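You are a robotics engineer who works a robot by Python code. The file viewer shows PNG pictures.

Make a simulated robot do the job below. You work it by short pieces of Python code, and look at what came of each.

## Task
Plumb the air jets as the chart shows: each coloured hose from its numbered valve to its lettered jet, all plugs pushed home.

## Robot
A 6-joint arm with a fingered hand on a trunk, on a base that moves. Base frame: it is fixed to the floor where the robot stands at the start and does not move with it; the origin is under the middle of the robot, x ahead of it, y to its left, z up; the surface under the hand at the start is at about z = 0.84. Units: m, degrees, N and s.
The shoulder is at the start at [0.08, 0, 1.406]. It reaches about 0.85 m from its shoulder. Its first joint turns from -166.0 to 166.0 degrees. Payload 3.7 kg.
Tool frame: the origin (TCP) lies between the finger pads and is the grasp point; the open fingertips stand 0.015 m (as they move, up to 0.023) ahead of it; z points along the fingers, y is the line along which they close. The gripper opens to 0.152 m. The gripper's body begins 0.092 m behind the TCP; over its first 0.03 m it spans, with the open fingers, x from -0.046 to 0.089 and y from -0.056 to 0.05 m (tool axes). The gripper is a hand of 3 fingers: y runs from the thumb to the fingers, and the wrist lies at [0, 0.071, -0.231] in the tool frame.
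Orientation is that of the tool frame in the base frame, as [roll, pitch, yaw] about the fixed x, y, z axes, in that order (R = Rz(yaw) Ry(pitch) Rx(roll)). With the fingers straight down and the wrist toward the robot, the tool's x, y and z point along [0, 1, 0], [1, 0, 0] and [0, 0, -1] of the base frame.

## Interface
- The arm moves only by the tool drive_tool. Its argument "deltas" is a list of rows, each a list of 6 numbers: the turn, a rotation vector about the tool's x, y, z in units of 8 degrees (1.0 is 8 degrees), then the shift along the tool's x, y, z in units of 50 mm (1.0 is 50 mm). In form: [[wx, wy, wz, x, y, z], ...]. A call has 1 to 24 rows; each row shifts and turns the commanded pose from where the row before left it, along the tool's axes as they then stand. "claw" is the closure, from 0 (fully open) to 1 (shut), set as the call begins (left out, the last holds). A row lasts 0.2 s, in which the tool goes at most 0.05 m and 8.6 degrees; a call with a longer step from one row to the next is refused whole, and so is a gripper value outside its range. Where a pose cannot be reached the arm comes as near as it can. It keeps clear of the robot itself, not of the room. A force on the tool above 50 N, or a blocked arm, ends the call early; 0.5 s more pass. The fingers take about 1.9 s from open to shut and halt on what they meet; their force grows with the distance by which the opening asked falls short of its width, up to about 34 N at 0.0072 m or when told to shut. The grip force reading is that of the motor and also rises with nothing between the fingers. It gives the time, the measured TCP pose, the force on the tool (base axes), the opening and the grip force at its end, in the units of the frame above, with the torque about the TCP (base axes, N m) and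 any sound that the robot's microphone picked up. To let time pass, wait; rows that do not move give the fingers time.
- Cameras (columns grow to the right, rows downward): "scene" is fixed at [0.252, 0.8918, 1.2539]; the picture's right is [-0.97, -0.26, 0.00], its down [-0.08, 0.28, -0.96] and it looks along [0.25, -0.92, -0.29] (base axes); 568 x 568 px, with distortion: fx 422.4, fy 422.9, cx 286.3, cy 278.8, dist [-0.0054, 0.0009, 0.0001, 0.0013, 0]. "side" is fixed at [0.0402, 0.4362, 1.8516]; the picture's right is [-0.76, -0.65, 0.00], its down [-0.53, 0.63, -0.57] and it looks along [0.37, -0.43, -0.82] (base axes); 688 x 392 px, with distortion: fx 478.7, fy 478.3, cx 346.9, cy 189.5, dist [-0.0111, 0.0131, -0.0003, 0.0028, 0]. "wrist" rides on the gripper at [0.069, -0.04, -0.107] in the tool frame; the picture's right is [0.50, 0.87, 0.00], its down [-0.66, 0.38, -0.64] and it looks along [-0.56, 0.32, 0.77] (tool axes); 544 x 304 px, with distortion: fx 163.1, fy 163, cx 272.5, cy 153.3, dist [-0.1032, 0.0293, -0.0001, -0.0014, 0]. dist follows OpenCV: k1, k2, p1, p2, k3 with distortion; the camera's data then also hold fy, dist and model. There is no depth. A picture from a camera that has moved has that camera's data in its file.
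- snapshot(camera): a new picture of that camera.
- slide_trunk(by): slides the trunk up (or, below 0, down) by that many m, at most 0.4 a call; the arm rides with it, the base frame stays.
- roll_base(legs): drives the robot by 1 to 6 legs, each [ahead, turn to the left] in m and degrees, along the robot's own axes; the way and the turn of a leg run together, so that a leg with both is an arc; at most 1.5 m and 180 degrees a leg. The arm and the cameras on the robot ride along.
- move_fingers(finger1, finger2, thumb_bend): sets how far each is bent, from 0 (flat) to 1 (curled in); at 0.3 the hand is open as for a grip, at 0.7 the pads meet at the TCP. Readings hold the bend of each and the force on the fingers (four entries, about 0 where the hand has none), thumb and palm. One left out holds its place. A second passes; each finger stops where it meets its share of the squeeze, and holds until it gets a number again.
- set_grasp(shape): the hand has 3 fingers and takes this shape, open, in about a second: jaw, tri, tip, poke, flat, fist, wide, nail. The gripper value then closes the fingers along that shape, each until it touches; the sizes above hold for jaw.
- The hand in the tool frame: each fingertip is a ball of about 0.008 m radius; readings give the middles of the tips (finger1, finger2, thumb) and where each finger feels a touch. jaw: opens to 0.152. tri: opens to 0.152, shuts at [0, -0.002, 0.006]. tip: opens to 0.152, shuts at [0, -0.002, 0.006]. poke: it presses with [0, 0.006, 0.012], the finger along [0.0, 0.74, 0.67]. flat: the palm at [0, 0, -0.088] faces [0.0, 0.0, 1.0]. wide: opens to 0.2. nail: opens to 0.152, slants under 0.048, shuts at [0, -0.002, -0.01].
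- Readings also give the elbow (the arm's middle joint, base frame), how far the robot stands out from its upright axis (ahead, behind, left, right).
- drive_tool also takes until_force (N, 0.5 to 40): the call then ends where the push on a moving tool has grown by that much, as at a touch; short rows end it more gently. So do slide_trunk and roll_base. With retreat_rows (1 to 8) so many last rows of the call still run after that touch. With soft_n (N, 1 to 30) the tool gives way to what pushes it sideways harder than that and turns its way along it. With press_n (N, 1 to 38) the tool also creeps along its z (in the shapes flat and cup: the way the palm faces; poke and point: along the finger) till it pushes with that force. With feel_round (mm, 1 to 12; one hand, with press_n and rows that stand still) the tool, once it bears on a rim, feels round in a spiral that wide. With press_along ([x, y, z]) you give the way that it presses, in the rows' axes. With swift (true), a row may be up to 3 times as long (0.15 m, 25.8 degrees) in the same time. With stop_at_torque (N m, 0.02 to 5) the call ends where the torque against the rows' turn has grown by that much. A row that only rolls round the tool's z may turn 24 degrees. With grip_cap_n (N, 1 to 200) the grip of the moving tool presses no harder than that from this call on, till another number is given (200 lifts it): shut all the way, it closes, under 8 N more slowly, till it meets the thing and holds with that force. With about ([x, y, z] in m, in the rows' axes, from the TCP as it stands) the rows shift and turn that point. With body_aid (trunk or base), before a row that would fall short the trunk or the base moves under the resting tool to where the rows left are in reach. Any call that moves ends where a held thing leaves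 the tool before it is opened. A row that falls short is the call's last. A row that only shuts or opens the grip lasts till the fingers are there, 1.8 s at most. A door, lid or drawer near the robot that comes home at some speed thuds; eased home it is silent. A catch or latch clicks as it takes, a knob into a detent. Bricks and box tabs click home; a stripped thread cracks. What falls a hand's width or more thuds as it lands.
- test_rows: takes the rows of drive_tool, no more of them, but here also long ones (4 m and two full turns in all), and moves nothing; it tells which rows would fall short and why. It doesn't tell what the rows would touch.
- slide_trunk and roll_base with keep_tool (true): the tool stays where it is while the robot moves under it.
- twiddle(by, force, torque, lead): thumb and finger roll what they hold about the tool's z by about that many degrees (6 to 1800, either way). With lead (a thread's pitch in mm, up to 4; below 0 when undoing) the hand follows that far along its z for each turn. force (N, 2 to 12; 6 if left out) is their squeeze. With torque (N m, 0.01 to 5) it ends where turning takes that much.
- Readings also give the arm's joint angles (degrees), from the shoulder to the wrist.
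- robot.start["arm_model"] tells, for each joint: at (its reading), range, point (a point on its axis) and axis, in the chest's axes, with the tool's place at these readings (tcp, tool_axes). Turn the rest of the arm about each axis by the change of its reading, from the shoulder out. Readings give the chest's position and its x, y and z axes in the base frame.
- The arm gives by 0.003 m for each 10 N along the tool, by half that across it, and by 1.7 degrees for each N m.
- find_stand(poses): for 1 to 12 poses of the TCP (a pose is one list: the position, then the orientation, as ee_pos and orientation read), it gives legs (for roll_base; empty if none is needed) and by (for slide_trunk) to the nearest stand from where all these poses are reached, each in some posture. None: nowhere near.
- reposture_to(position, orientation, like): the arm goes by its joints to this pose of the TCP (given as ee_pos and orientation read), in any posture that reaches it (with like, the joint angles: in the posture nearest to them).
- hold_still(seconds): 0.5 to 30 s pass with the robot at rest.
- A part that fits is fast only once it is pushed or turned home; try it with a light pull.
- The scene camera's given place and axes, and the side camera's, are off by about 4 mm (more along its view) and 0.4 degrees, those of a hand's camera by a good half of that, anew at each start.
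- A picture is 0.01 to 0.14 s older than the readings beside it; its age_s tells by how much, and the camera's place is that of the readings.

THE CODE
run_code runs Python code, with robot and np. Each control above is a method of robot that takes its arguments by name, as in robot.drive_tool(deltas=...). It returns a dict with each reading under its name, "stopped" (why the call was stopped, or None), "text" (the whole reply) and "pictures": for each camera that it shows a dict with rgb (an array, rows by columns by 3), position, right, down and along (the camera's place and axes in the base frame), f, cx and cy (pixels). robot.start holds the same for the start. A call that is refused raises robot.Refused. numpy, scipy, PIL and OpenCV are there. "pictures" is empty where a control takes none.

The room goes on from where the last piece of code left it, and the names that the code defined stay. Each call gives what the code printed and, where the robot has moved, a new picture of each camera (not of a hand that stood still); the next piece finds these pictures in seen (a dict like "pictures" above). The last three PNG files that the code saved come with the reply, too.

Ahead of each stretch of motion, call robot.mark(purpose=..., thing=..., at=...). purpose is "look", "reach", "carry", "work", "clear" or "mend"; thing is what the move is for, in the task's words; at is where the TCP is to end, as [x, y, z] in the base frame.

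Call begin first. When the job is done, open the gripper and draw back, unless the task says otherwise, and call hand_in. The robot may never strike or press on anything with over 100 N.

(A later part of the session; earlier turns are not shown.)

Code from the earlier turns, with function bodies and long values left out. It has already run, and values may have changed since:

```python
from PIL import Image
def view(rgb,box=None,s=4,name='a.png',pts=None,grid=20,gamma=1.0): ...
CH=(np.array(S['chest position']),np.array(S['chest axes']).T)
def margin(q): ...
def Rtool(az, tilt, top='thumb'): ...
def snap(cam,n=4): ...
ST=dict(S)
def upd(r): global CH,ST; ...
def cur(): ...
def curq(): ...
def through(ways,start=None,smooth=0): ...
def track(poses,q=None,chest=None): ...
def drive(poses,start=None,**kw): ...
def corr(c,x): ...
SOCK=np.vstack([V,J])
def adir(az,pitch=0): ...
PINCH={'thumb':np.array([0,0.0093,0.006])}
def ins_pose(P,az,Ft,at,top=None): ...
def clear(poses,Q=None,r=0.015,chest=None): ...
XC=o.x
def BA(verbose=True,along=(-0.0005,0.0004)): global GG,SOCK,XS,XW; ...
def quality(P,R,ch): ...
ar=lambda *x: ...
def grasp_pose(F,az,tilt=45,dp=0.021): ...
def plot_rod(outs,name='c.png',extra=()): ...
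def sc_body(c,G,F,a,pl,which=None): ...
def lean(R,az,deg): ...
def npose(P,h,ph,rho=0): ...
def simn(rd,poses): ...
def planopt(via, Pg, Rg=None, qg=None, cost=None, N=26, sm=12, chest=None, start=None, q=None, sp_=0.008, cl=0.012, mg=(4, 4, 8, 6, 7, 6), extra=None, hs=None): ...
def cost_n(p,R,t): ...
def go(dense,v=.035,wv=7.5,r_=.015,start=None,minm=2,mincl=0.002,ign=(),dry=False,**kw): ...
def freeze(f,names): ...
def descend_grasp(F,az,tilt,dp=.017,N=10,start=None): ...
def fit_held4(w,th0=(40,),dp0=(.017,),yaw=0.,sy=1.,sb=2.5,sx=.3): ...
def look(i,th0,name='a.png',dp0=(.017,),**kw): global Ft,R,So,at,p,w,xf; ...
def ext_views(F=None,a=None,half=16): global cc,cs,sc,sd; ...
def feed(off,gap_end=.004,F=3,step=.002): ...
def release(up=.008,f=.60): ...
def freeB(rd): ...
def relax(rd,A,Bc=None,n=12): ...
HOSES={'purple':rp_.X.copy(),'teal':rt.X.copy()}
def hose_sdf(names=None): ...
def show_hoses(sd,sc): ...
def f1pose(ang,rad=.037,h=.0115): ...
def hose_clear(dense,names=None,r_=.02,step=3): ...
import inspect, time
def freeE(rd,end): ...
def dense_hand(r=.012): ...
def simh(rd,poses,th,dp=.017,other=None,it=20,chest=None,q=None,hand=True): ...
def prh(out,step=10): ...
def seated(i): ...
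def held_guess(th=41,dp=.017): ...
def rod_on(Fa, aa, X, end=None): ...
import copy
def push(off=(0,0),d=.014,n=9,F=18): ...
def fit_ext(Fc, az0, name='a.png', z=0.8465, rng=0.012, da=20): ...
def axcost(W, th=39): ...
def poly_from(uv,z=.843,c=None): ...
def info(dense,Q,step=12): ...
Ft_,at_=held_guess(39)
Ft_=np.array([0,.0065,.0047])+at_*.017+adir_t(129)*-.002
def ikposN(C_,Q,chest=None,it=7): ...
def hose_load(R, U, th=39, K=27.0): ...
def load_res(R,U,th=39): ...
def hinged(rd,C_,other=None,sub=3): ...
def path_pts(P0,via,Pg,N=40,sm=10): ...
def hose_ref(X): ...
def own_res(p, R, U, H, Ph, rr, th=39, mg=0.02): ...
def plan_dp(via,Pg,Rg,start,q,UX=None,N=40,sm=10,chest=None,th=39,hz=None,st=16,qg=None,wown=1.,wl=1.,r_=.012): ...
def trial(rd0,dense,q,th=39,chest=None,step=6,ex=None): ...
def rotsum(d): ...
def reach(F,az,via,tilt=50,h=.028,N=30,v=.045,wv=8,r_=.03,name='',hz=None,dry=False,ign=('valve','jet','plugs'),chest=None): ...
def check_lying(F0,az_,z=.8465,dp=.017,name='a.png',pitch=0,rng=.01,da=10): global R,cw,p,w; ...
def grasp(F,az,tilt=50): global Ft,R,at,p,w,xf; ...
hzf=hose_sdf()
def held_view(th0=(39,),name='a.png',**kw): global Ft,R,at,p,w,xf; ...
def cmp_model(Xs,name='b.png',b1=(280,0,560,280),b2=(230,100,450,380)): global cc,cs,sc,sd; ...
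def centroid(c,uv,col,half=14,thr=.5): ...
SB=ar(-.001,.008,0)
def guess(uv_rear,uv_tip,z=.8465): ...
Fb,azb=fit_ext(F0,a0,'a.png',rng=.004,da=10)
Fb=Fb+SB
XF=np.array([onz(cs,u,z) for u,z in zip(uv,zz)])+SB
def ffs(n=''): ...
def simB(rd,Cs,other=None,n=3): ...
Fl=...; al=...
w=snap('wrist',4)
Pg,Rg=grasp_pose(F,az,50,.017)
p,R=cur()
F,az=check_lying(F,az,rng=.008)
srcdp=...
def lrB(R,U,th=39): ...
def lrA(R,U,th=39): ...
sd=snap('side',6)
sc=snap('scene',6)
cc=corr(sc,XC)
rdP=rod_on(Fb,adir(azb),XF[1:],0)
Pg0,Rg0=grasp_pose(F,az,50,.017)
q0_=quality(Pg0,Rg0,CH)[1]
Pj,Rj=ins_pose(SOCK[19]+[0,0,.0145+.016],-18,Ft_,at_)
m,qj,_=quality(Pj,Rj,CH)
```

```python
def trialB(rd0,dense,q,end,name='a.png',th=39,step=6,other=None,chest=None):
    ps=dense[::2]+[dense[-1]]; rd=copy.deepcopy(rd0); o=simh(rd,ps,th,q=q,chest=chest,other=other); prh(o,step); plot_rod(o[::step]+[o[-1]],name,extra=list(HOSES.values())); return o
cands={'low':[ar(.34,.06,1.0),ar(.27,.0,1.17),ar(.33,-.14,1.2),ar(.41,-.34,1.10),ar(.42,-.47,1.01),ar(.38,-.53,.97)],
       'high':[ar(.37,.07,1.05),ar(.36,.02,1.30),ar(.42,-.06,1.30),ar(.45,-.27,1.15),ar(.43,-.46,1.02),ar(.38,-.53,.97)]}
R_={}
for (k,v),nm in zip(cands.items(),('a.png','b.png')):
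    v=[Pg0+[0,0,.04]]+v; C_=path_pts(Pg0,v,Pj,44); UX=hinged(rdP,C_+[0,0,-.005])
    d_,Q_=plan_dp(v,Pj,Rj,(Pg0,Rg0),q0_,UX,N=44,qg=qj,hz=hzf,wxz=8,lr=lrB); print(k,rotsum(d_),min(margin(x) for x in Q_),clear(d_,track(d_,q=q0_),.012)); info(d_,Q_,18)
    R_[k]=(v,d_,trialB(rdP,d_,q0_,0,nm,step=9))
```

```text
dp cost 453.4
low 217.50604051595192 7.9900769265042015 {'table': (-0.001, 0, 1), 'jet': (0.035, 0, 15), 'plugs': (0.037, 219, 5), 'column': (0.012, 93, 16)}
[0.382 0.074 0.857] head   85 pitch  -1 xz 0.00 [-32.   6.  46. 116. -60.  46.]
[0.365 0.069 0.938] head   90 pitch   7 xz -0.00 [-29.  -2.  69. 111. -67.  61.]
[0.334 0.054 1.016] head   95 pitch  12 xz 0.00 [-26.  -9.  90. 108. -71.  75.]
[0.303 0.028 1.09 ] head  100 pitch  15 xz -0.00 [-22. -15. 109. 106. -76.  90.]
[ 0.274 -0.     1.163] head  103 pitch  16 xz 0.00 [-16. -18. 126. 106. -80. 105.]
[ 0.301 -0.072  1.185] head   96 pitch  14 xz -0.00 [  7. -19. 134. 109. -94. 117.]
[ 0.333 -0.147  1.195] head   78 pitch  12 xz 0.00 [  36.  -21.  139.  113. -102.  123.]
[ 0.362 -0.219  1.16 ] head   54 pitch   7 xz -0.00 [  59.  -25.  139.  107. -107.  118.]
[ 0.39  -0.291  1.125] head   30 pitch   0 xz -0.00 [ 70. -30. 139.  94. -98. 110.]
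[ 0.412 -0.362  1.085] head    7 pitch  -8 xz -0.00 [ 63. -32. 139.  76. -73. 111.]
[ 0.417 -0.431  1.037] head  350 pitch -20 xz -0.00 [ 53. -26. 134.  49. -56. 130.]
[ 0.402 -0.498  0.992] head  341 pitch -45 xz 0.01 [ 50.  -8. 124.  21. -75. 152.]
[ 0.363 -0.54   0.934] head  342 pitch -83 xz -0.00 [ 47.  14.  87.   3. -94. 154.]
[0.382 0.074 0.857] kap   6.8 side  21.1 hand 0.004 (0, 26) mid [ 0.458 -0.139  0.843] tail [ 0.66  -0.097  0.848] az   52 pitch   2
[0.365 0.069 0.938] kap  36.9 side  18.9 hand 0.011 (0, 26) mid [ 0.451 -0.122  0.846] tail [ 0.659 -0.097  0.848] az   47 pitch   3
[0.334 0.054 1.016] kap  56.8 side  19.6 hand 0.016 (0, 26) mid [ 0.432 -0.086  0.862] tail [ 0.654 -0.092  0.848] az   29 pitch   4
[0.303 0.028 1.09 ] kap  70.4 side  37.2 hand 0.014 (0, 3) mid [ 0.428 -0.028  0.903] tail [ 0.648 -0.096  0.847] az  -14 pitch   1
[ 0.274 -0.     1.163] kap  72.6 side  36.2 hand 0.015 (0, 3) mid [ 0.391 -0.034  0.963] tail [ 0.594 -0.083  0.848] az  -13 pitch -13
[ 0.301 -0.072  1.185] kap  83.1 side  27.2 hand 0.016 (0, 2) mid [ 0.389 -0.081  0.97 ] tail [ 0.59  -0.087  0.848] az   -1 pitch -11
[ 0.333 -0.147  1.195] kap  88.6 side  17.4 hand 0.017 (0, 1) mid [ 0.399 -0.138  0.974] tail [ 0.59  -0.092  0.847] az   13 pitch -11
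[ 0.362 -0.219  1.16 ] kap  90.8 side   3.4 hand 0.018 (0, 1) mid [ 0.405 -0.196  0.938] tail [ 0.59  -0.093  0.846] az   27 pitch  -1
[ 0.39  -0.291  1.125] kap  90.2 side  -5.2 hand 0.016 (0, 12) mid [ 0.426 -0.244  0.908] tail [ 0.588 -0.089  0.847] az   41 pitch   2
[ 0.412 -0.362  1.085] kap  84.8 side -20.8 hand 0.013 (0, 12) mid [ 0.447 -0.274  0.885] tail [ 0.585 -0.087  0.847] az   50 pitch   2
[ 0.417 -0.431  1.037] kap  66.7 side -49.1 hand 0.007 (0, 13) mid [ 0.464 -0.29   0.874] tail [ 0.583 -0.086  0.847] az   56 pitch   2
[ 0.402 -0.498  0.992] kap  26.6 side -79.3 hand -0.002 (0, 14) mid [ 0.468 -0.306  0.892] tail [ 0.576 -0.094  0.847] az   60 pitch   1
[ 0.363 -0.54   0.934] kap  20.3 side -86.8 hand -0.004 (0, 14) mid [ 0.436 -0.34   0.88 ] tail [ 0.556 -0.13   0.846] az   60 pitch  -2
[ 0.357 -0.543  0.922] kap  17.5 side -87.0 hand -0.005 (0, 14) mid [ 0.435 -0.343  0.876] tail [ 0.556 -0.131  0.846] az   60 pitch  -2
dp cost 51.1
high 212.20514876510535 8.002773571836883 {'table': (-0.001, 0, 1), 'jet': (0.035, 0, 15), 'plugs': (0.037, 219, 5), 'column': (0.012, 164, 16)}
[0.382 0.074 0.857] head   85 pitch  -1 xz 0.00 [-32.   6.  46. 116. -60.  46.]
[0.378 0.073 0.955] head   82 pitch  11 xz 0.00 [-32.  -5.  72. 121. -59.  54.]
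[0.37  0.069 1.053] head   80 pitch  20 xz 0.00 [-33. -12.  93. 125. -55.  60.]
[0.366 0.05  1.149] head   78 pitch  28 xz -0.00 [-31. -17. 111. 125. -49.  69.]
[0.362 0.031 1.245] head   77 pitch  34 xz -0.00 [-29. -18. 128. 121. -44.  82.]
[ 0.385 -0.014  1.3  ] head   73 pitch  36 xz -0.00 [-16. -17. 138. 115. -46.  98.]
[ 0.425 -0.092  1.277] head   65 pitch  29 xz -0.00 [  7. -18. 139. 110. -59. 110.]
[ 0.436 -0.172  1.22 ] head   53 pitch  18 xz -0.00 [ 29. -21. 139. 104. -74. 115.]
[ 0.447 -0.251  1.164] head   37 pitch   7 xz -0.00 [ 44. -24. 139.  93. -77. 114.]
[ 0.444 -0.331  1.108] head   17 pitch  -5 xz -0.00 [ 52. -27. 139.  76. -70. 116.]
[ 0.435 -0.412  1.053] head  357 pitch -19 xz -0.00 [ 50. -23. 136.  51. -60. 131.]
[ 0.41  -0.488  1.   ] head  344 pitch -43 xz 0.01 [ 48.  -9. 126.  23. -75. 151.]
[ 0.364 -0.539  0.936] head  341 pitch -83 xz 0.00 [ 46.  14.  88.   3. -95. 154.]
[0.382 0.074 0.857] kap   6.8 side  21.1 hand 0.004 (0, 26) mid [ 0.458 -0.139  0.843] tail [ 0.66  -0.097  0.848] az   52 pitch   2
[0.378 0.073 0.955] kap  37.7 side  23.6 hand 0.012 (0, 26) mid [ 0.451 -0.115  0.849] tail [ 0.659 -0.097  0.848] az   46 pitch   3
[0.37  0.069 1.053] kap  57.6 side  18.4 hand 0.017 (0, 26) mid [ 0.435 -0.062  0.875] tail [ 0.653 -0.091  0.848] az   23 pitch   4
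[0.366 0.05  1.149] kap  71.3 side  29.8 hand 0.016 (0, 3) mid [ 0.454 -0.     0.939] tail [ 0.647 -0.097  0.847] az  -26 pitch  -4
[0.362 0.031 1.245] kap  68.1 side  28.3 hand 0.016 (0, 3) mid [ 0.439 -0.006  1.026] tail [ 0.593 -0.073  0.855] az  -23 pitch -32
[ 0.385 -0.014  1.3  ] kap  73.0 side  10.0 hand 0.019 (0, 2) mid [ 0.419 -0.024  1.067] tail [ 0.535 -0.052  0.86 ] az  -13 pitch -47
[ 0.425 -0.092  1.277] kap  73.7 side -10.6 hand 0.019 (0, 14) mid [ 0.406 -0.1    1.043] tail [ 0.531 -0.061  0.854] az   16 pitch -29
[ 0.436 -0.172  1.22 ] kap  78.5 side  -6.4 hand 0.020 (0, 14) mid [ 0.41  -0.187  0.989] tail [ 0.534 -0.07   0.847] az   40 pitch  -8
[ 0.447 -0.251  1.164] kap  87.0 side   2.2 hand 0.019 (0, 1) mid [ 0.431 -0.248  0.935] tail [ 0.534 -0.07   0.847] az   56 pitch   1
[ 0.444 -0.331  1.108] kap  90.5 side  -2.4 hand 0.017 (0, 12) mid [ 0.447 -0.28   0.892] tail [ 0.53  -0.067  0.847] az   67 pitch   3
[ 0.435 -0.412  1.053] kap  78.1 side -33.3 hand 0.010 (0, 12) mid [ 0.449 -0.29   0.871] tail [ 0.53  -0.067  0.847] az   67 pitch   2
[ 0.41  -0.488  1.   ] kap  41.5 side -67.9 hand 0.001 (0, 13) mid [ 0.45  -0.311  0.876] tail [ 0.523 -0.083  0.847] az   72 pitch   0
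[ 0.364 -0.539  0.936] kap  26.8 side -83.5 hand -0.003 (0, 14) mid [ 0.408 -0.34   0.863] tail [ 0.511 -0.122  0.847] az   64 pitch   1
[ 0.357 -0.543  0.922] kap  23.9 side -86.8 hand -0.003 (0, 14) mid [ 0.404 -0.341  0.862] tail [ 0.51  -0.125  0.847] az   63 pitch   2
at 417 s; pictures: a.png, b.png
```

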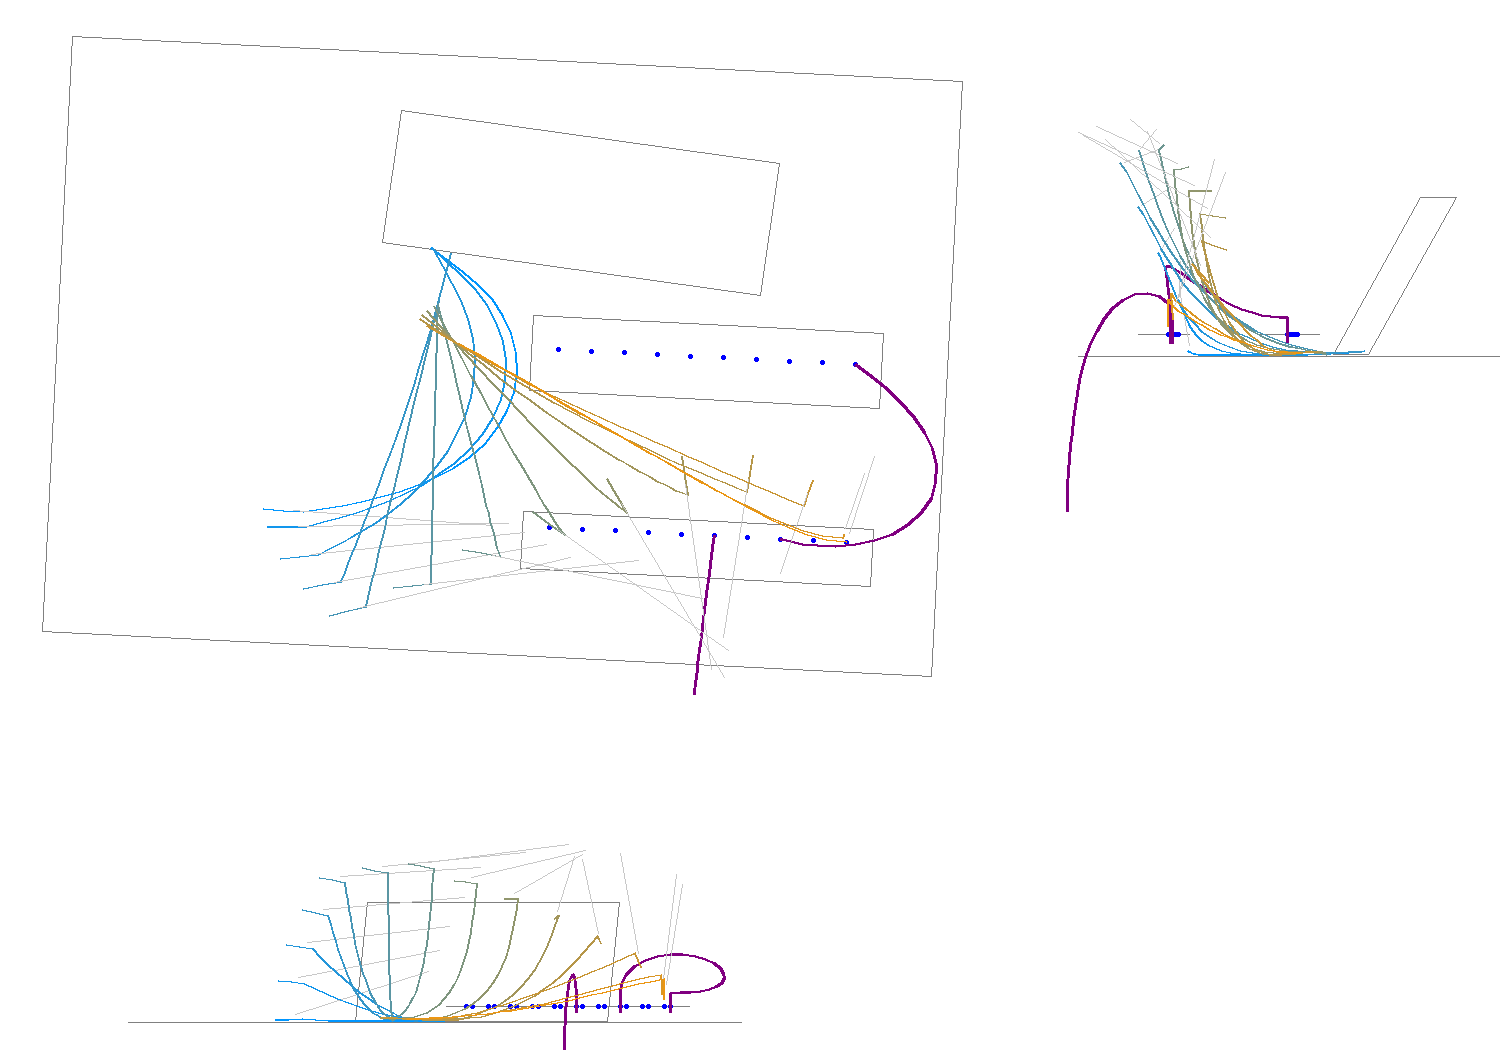

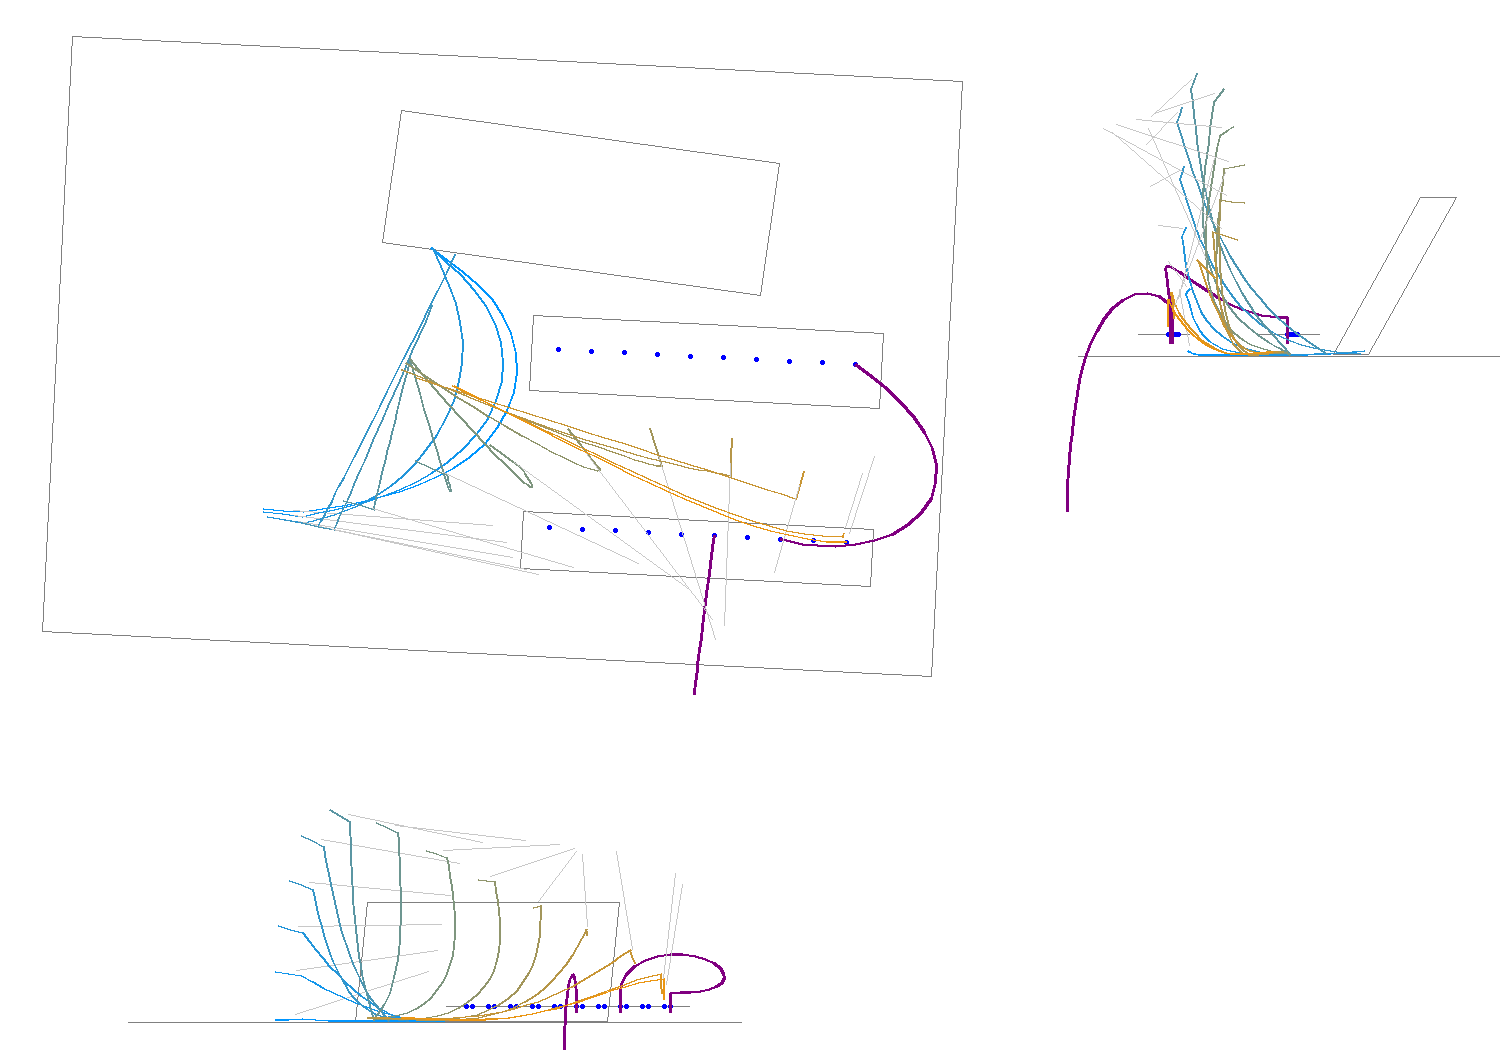

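```python
r=upd(robot.move_fingers(finger1=.652,finger2=.652)) if ST['bend'][0]<.635 else None
r=grasp(ar(.3837,.0918,.8465),85.7)
```

```text
rows 2 margin 46.9 step 6.4 q3min 48 {'table': (0.0018, 1, 1), 'jet': (0.0385, 1, 15)} qend [-32.   5.  49. 115. -60.  47.]
t 418.8 stop None pos [0.3836, 0.0741, 0.862] rpy [-129.9, -0.2, -4.3] F [0.1, 0.0, 0.5] w 0.0376 ff 0.0 q [-32.7, 5.4, 0.0, 48.5, 115.6, -59.4, 46.7] chest [0.0731, -0.2958, 1.4732]
t 420.0 stop None pos [0.3838, 0.0726, 0.859] rpy [-129.5, -0.1, -4.3] F [-0.5, -1.9, 11.4] w 0.038 ff 6.3 q [-32.5, 6.5, 0.0, 45.9, 116.6, -60.4, 44.9] chest [0.0715, -0.2992, 1.4741]
bend [0.65, 0.65, 1.0] forces [5.0, 7.2, 0.1, 0.0, 0.0, 0.0] tips [[0.0149, 0.0092, 0.0067], [-0.0143, 0.0086, 0.007], [0.0005, 0.0289, -0.0402]] {'touch': [[0.0176, 0.0157, 0.0132], [-0.0177, 0.0161, 0.0125], None]}
plug [0.384  0.0912 0.8465] az 88.3 score 0.50 | hand az 85.8; tips behind front 18.4, side -0.6, above axis 2.1 mm
bend [0.68, 0.68, 1.0] forces [17.4, 17.3, 0.0, 0.0, 0.1, 0.1] tips [[0.012, 0.0073, 0.0047], [-0.0114, 0.0069, 0.0045], [0.0005, 0.0289, -0.0402]] {'touch': [[0.0096, 0.0087, 0.0054], [-0.0071, 0.0083, 0.0065], None]}
[42.1 17.2 -0.9 -0.6 -0. ] 0.49
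at 421 s; pictures: scene, wrist, side, b.png, a.png
```

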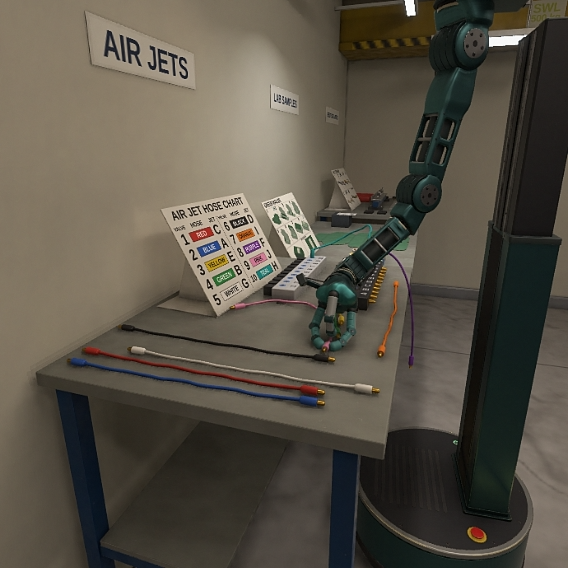

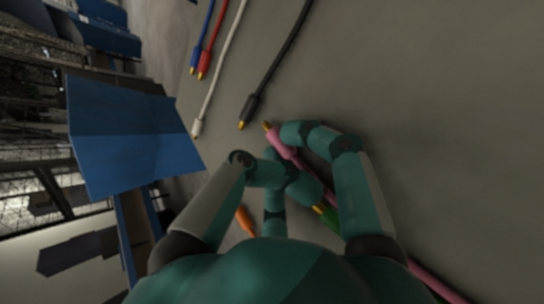

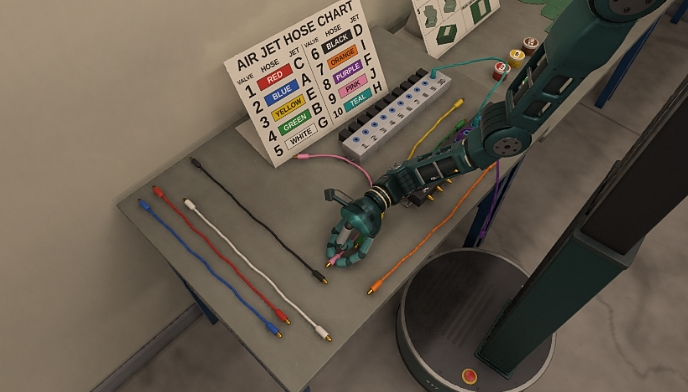

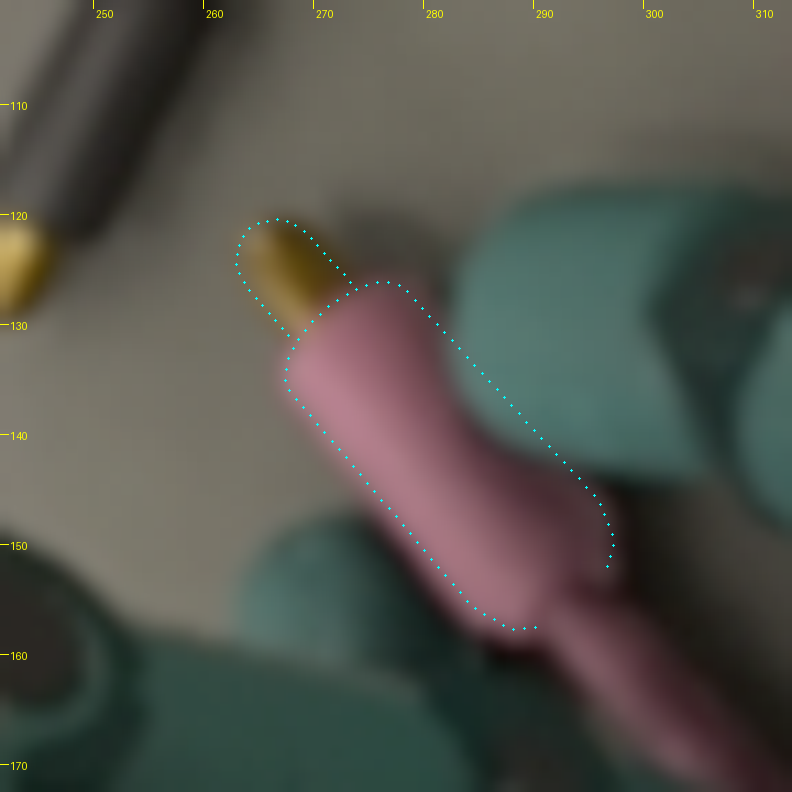

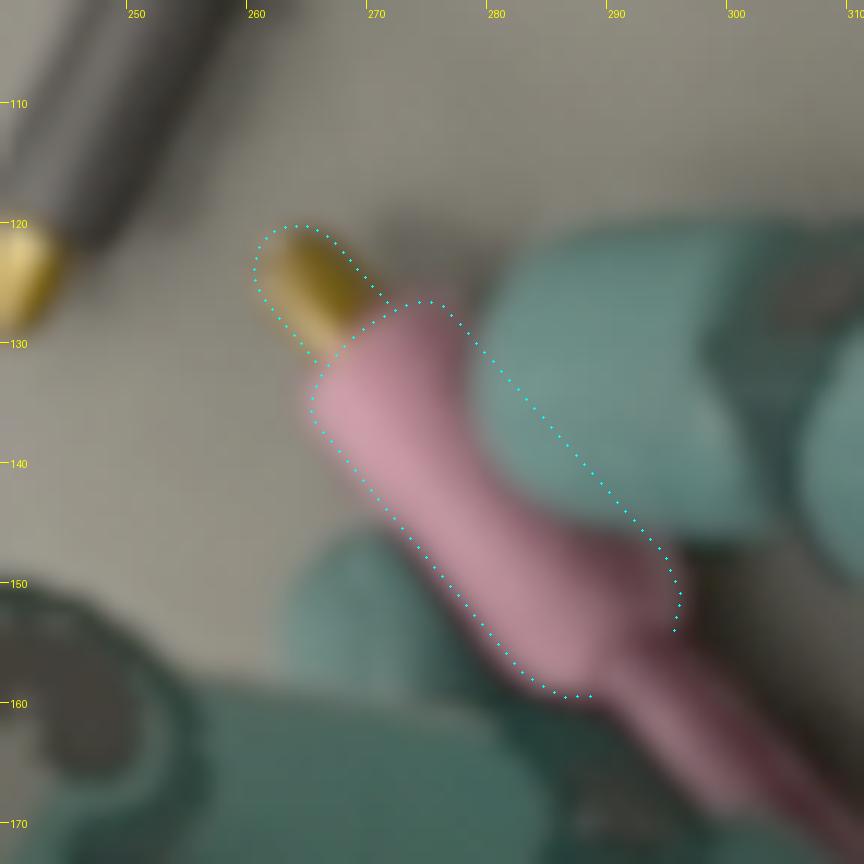

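```python
Ftc,atc=held_guess(39.5,.0172)
Pj,Rj=ins_pose(SOCK[19]+[0,0,.0145+.016],-18,Ftc,atc); m,qj,_=quality(Pj,Rj,CH); qs=curq()
v=[p+[0,0,.04],ar(.37,.07,1.05),ar(.36,.03,1.325),ar(.41,-.04,1.33),ar(.45,-.26,1.16),ar(.43,-.46,1.02),ar(.38,-.53,.97)]
C_=path_pts(p,v,Pj,44); UX=hinged(rdP,C_+[0,0,-.005])
dP,QP=plan_dp(v,Pj,Rj,(p,R),qs,UX,N=44,qg=qj,hz=hzf,wxz=8,lr=lrB); go(dP,.032,6,start=(p,R),ign=('table',),dry=True); info(dP,QP,18)
oP=trialB(rdP,dP,qs,0,'a.png',step=9); print(hose_clear(dP,r_=.012,step=12))
```

```text
dp cost 50.1
rows 48 margin 8.0 step 9.2 q3min 50 {'table': (0.0136, 0, 5), 'jet': (0.0371, 47, 0), 'plugs': (0.0347, 47, 5), 'column': (0.0121, 29, 16)} qend [ 46.  18.  76.   0. -94. 155.]
[0.384 0.074 0.858] head   85 pitch   0 xz 0.00 [-33.   7.  46. 117. -60.  45.]
[0.378 0.073 0.959] head   82 pitch  12 xz 0.00 [-32.  -5.  72. 123. -59.  53.]
[0.37  0.068 1.06 ] head   79 pitch  22 xz 0.00 [-34. -12.  93. 129. -54.  57.]
[0.366 0.054 1.161] head   77 pitch  30 xz -0.00 [-34. -17. 111. 130. -48.  64.]
[0.362 0.039 1.262] head   77 pitch  37 xz -0.00 [-32. -17. 127. 126. -41.  77.]
[ 0.382 -0.     1.327] head   75 pitch  41 xz 0.00 [-22. -15. 137. 119. -41.  94.]
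[ 0.418 -0.081  1.298] head   67 pitch  34 xz -0.00 [  3. -17. 139. 114. -56. 107.]
[ 0.432 -0.161  1.236] head   56 pitch  22 xz -0.00 [ 27. -20. 138. 108. -72. 114.]
[ 0.446 -0.241  1.175] head   39 pitch  10 xz -0.00 [ 43. -23. 138.  97. -77. 113.]
[ 0.444 -0.323  1.116] head   19 pitch  -3 xz -0.00 [ 52. -27. 139.  79. -72. 115.]
[ 0.435 -0.406  1.058] head    0 pitch -19 xz -0.00 [ 50. -23. 137.  52. -64. 130.]
[ 0.412 -0.485  1.002] head  347 pitch -45 xz 0.01 [ 47.  -7. 126.  23. -79. 150.]
[ 0.365 -0.539  0.937] head  341 pitch -84 xz 0.00 [ 46.  14.  87.   3. -95. 154.]
[0.384 0.074 0.858] kap   7.2 side  19.6 hand 0.004 (0, 26) mid [ 0.458 -0.139  0.843] tail [ 0.66  -0.097  0.848] az   52 pitch   2
[0.378 0.073 0.959] kap  37.5 side  23.8 hand 0.012 (0, 26) mid [ 0.451 -0.113  0.849] tail [ 0.658 -0.096  0.848] az   46 pitch   3
[0.37  0.068 1.06 ] kap  57.9 side  18.6 hand 0.017 (0, 26) mid [ 0.434 -0.055  0.877] tail [ 0.653 -0.09   0.848] az   19 pitch   4
[0.366 0.054 1.161] kap  67.2 side  33.9 hand 0.015 (0, 3) mid [0.46  0.001 0.954] tail [ 0.647 -0.097  0.847] az  -27 pitch  -8
[0.362 0.039 1.262] kap  65.4 side  25.6 hand 0.017 (0, 3) mid [0.431 0.005 1.039] tail [ 0.573 -0.062  0.857] az  -25 pitch -37
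[ 0.382 -0.     1.327] kap  68.0 side   9.1 hand 0.019 (0, 27) mid [ 0.41  -0.008  1.093] tail [ 0.484 -0.026  0.863] az  -13 pitch -64
[ 0.418 -0.081  1.298] kap  66.1 side  -9.3 hand 0.018 (0, 27) mid [ 0.393 -0.098  1.064] tail [ 0.48  -0.037  0.857] az   34 pitch -40
[ 0.432 -0.161  1.236] kap  74.8 side   2.1 hand 0.020 (0, 27) mid [ 0.417 -0.189  1.004] tail [ 0.484 -0.047  0.848] az   64 pitch -12
[ 0.446 -0.241  1.175] kap  86.3 side   6.7 hand 0.019 (0, 1) mid [ 0.436 -0.242  0.945] tail [ 0.484 -0.047  0.846] az   74 pitch   0
[ 0.444 -0.323  1.116] kap  90.5 side  -4.3 hand 0.017 (0, 12) mid [ 0.442 -0.269  0.898] tail [ 0.483 -0.046  0.847] az   79 pitch   3
[ 0.435 -0.406  1.058] kap  75.6 side -37.7 hand 0.010 (0, 12) mid [ 0.441 -0.278  0.878] tail [ 0.483 -0.046  0.847] az   79 pitch   2
[ 0.412 -0.485  1.002] kap  43.3 side -67.6 hand 0.001 (0, 13) mid [ 0.432 -0.305  0.877] tail [ 0.478 -0.07   0.847] az   78 pitch   0
[ 0.365 -0.539  0.937] kap  29.1 side -80.2 hand -0.002 (0, 14) mid [ 0.393 -0.337  0.86 ] tail [ 0.471 -0.109  0.847] az   71 pitch   2
[ 0.358 -0.543  0.922] kap  25.3 side -86.5 hand -0.003 (0, 15) mid [ 0.39  -0.337  0.863] tail [ 0.471 -0.11   0.847] az   70 pitch   2
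[(0.166, 18), (0.155, 19), (0.159, 19), (0.171, 19), (0.187, 19), (0.204, 18), (0.209, 16), (0.205, 16), (0.21, 16), (0.226, 16), (0.228, 19), (0.227, 19), (0.227, 20), (0.208, 8), (0.166, 2), (0.113, 2), (0.068, 2), (0.021, 1), (-0.005, 2), (0.01, 8)]
at 421 s; pictures: scene, wrist, side, a.png
```

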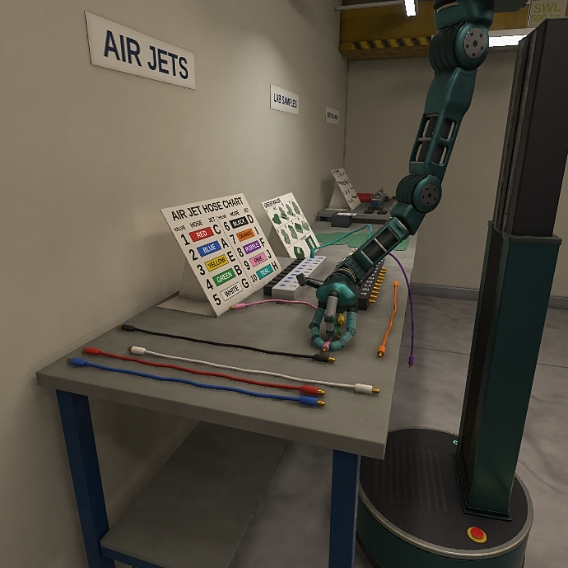

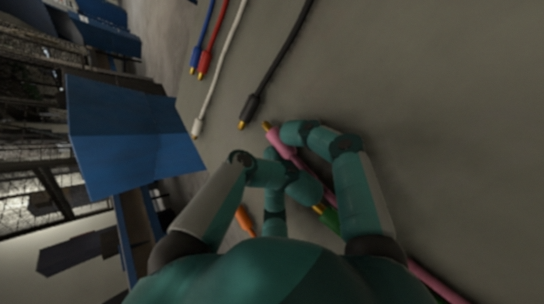

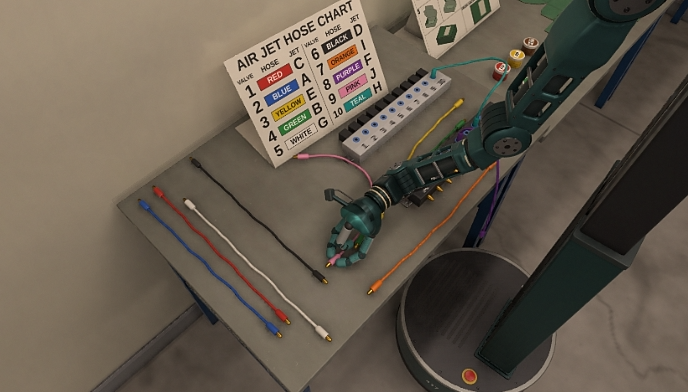

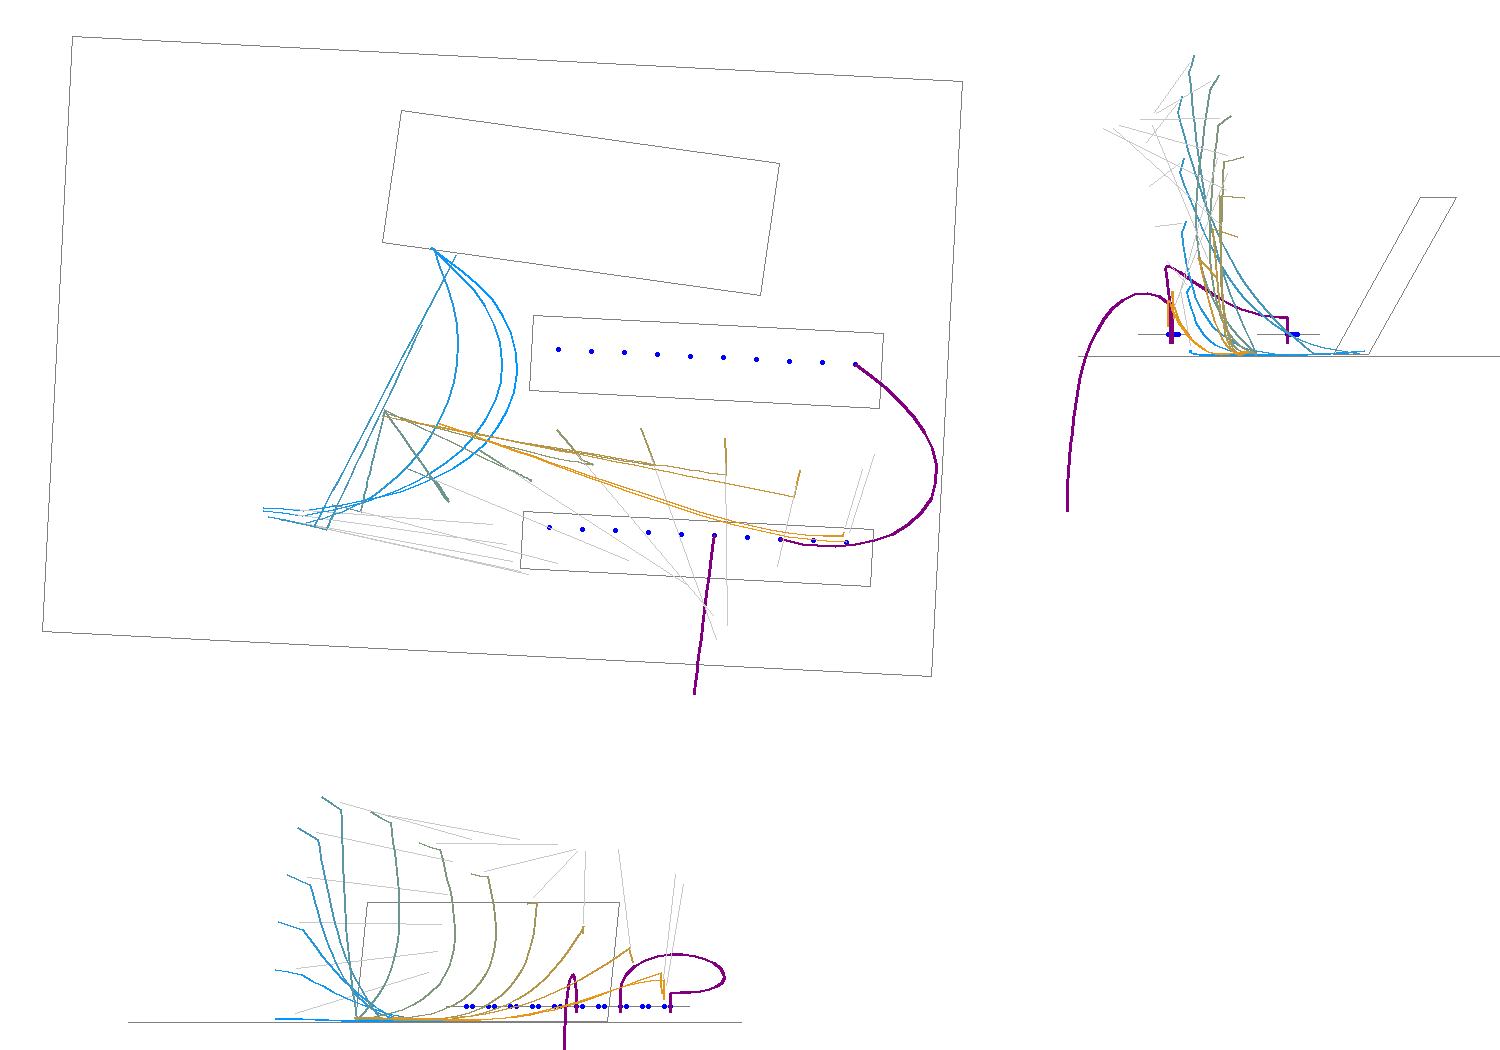

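```python
robot.mark(purpose='carry',thing='pink hose plug to jet J',at=[float(v) for v in Pj])
r=go(dP,.032,6,start=(p,R),ign=('table',)); ffs()
if min(ST['finger forces'][:2])>4:
    look(19,(36,42)); ext_views()
```

```text
rows 48 margin 8.0 step 9.2 q3min 50 {'table': (0.0136, 0, 5), 'jet': (0.0371, 47, 0), 'plugs': (0.0347, 47, 5), 'column': (0.0121, 29, 16)} qend [ 46.  18.  76.   0. -94. 155.]
t 431.5 stop None pos [0.3571, -0.5422, 0.9228] rpy [140.3, -0.3, -108.0] F [-0.2, -0.8, -1.1] w 0.0374 ff 9.9 q [45.3, 18.0, 0.0, 76.3, -0.1, -93.9, 154.6] chest [0.0729, -0.2976, 1.4746]
 t 431.5 bend [0.68, 0.68] ff [10.1, 9.5] tips [12.   7.3  4.7] [-11.4   6.9   4.5] F [-0.2, -0.8, -1.1]
fit [43.8 17.8 -2.5 -0.3 -0. ] 0.48 rings [-1.9  0.4  0.9] [('I', 0.94), ('J', 0.94)] | tip-socket mm [ 3.1 -0.5 15.3] axis deg [ 4.  -1.3]
at 433 s; pictures: scene, wrist, side, a.png, b.png
```

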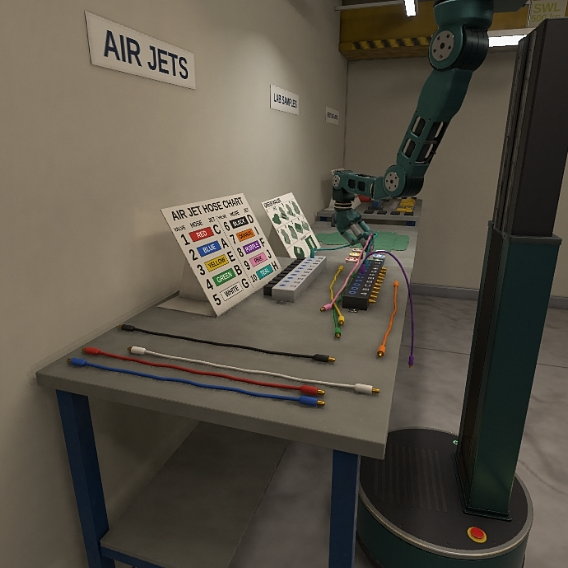

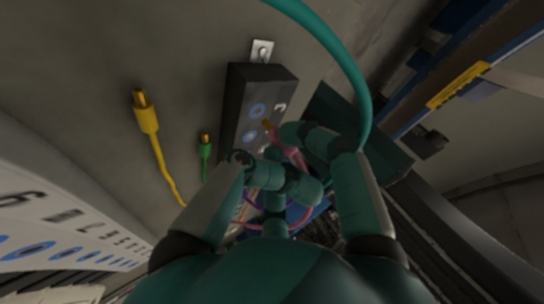

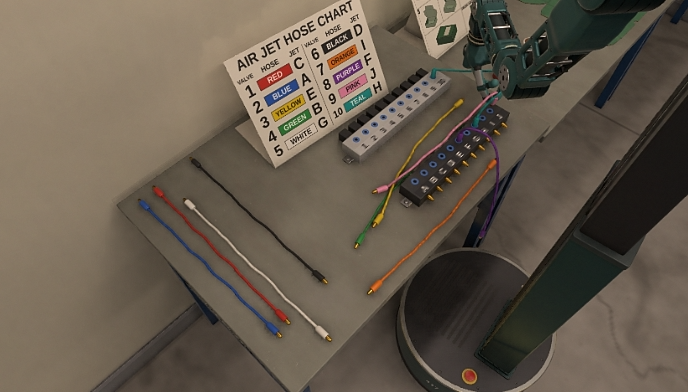

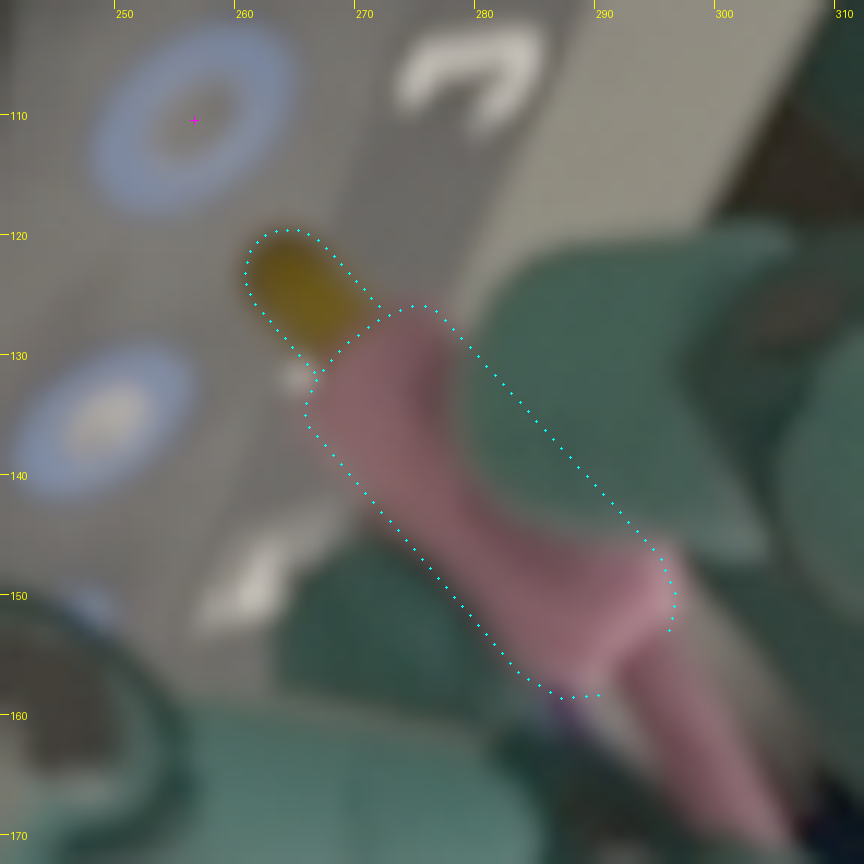

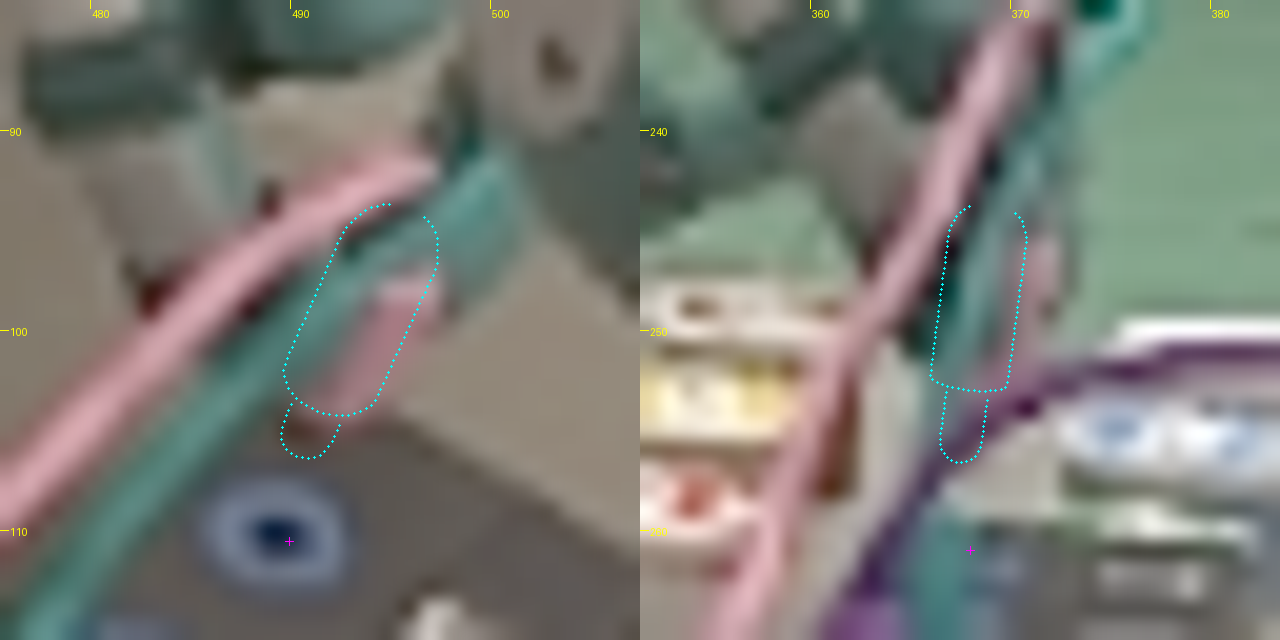

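```python
view(w['rgb'],(190,90,390,260),6,'a.png',gamma=.55,grid=20)
i1=view(sd['rgb'],(450,50,530,140),9,None,gamma=.7); i2=view(sc['rgb'],(325,195,405,285),9,None,gamma=.7); W_=Image.new('RGB',(1440,810)); W_.paste(i1,(0,0)); W_.paste(i2,(720,0)); W_.save('b.png')
```

```text
at 433 s; pictures: a.png, b.png
```

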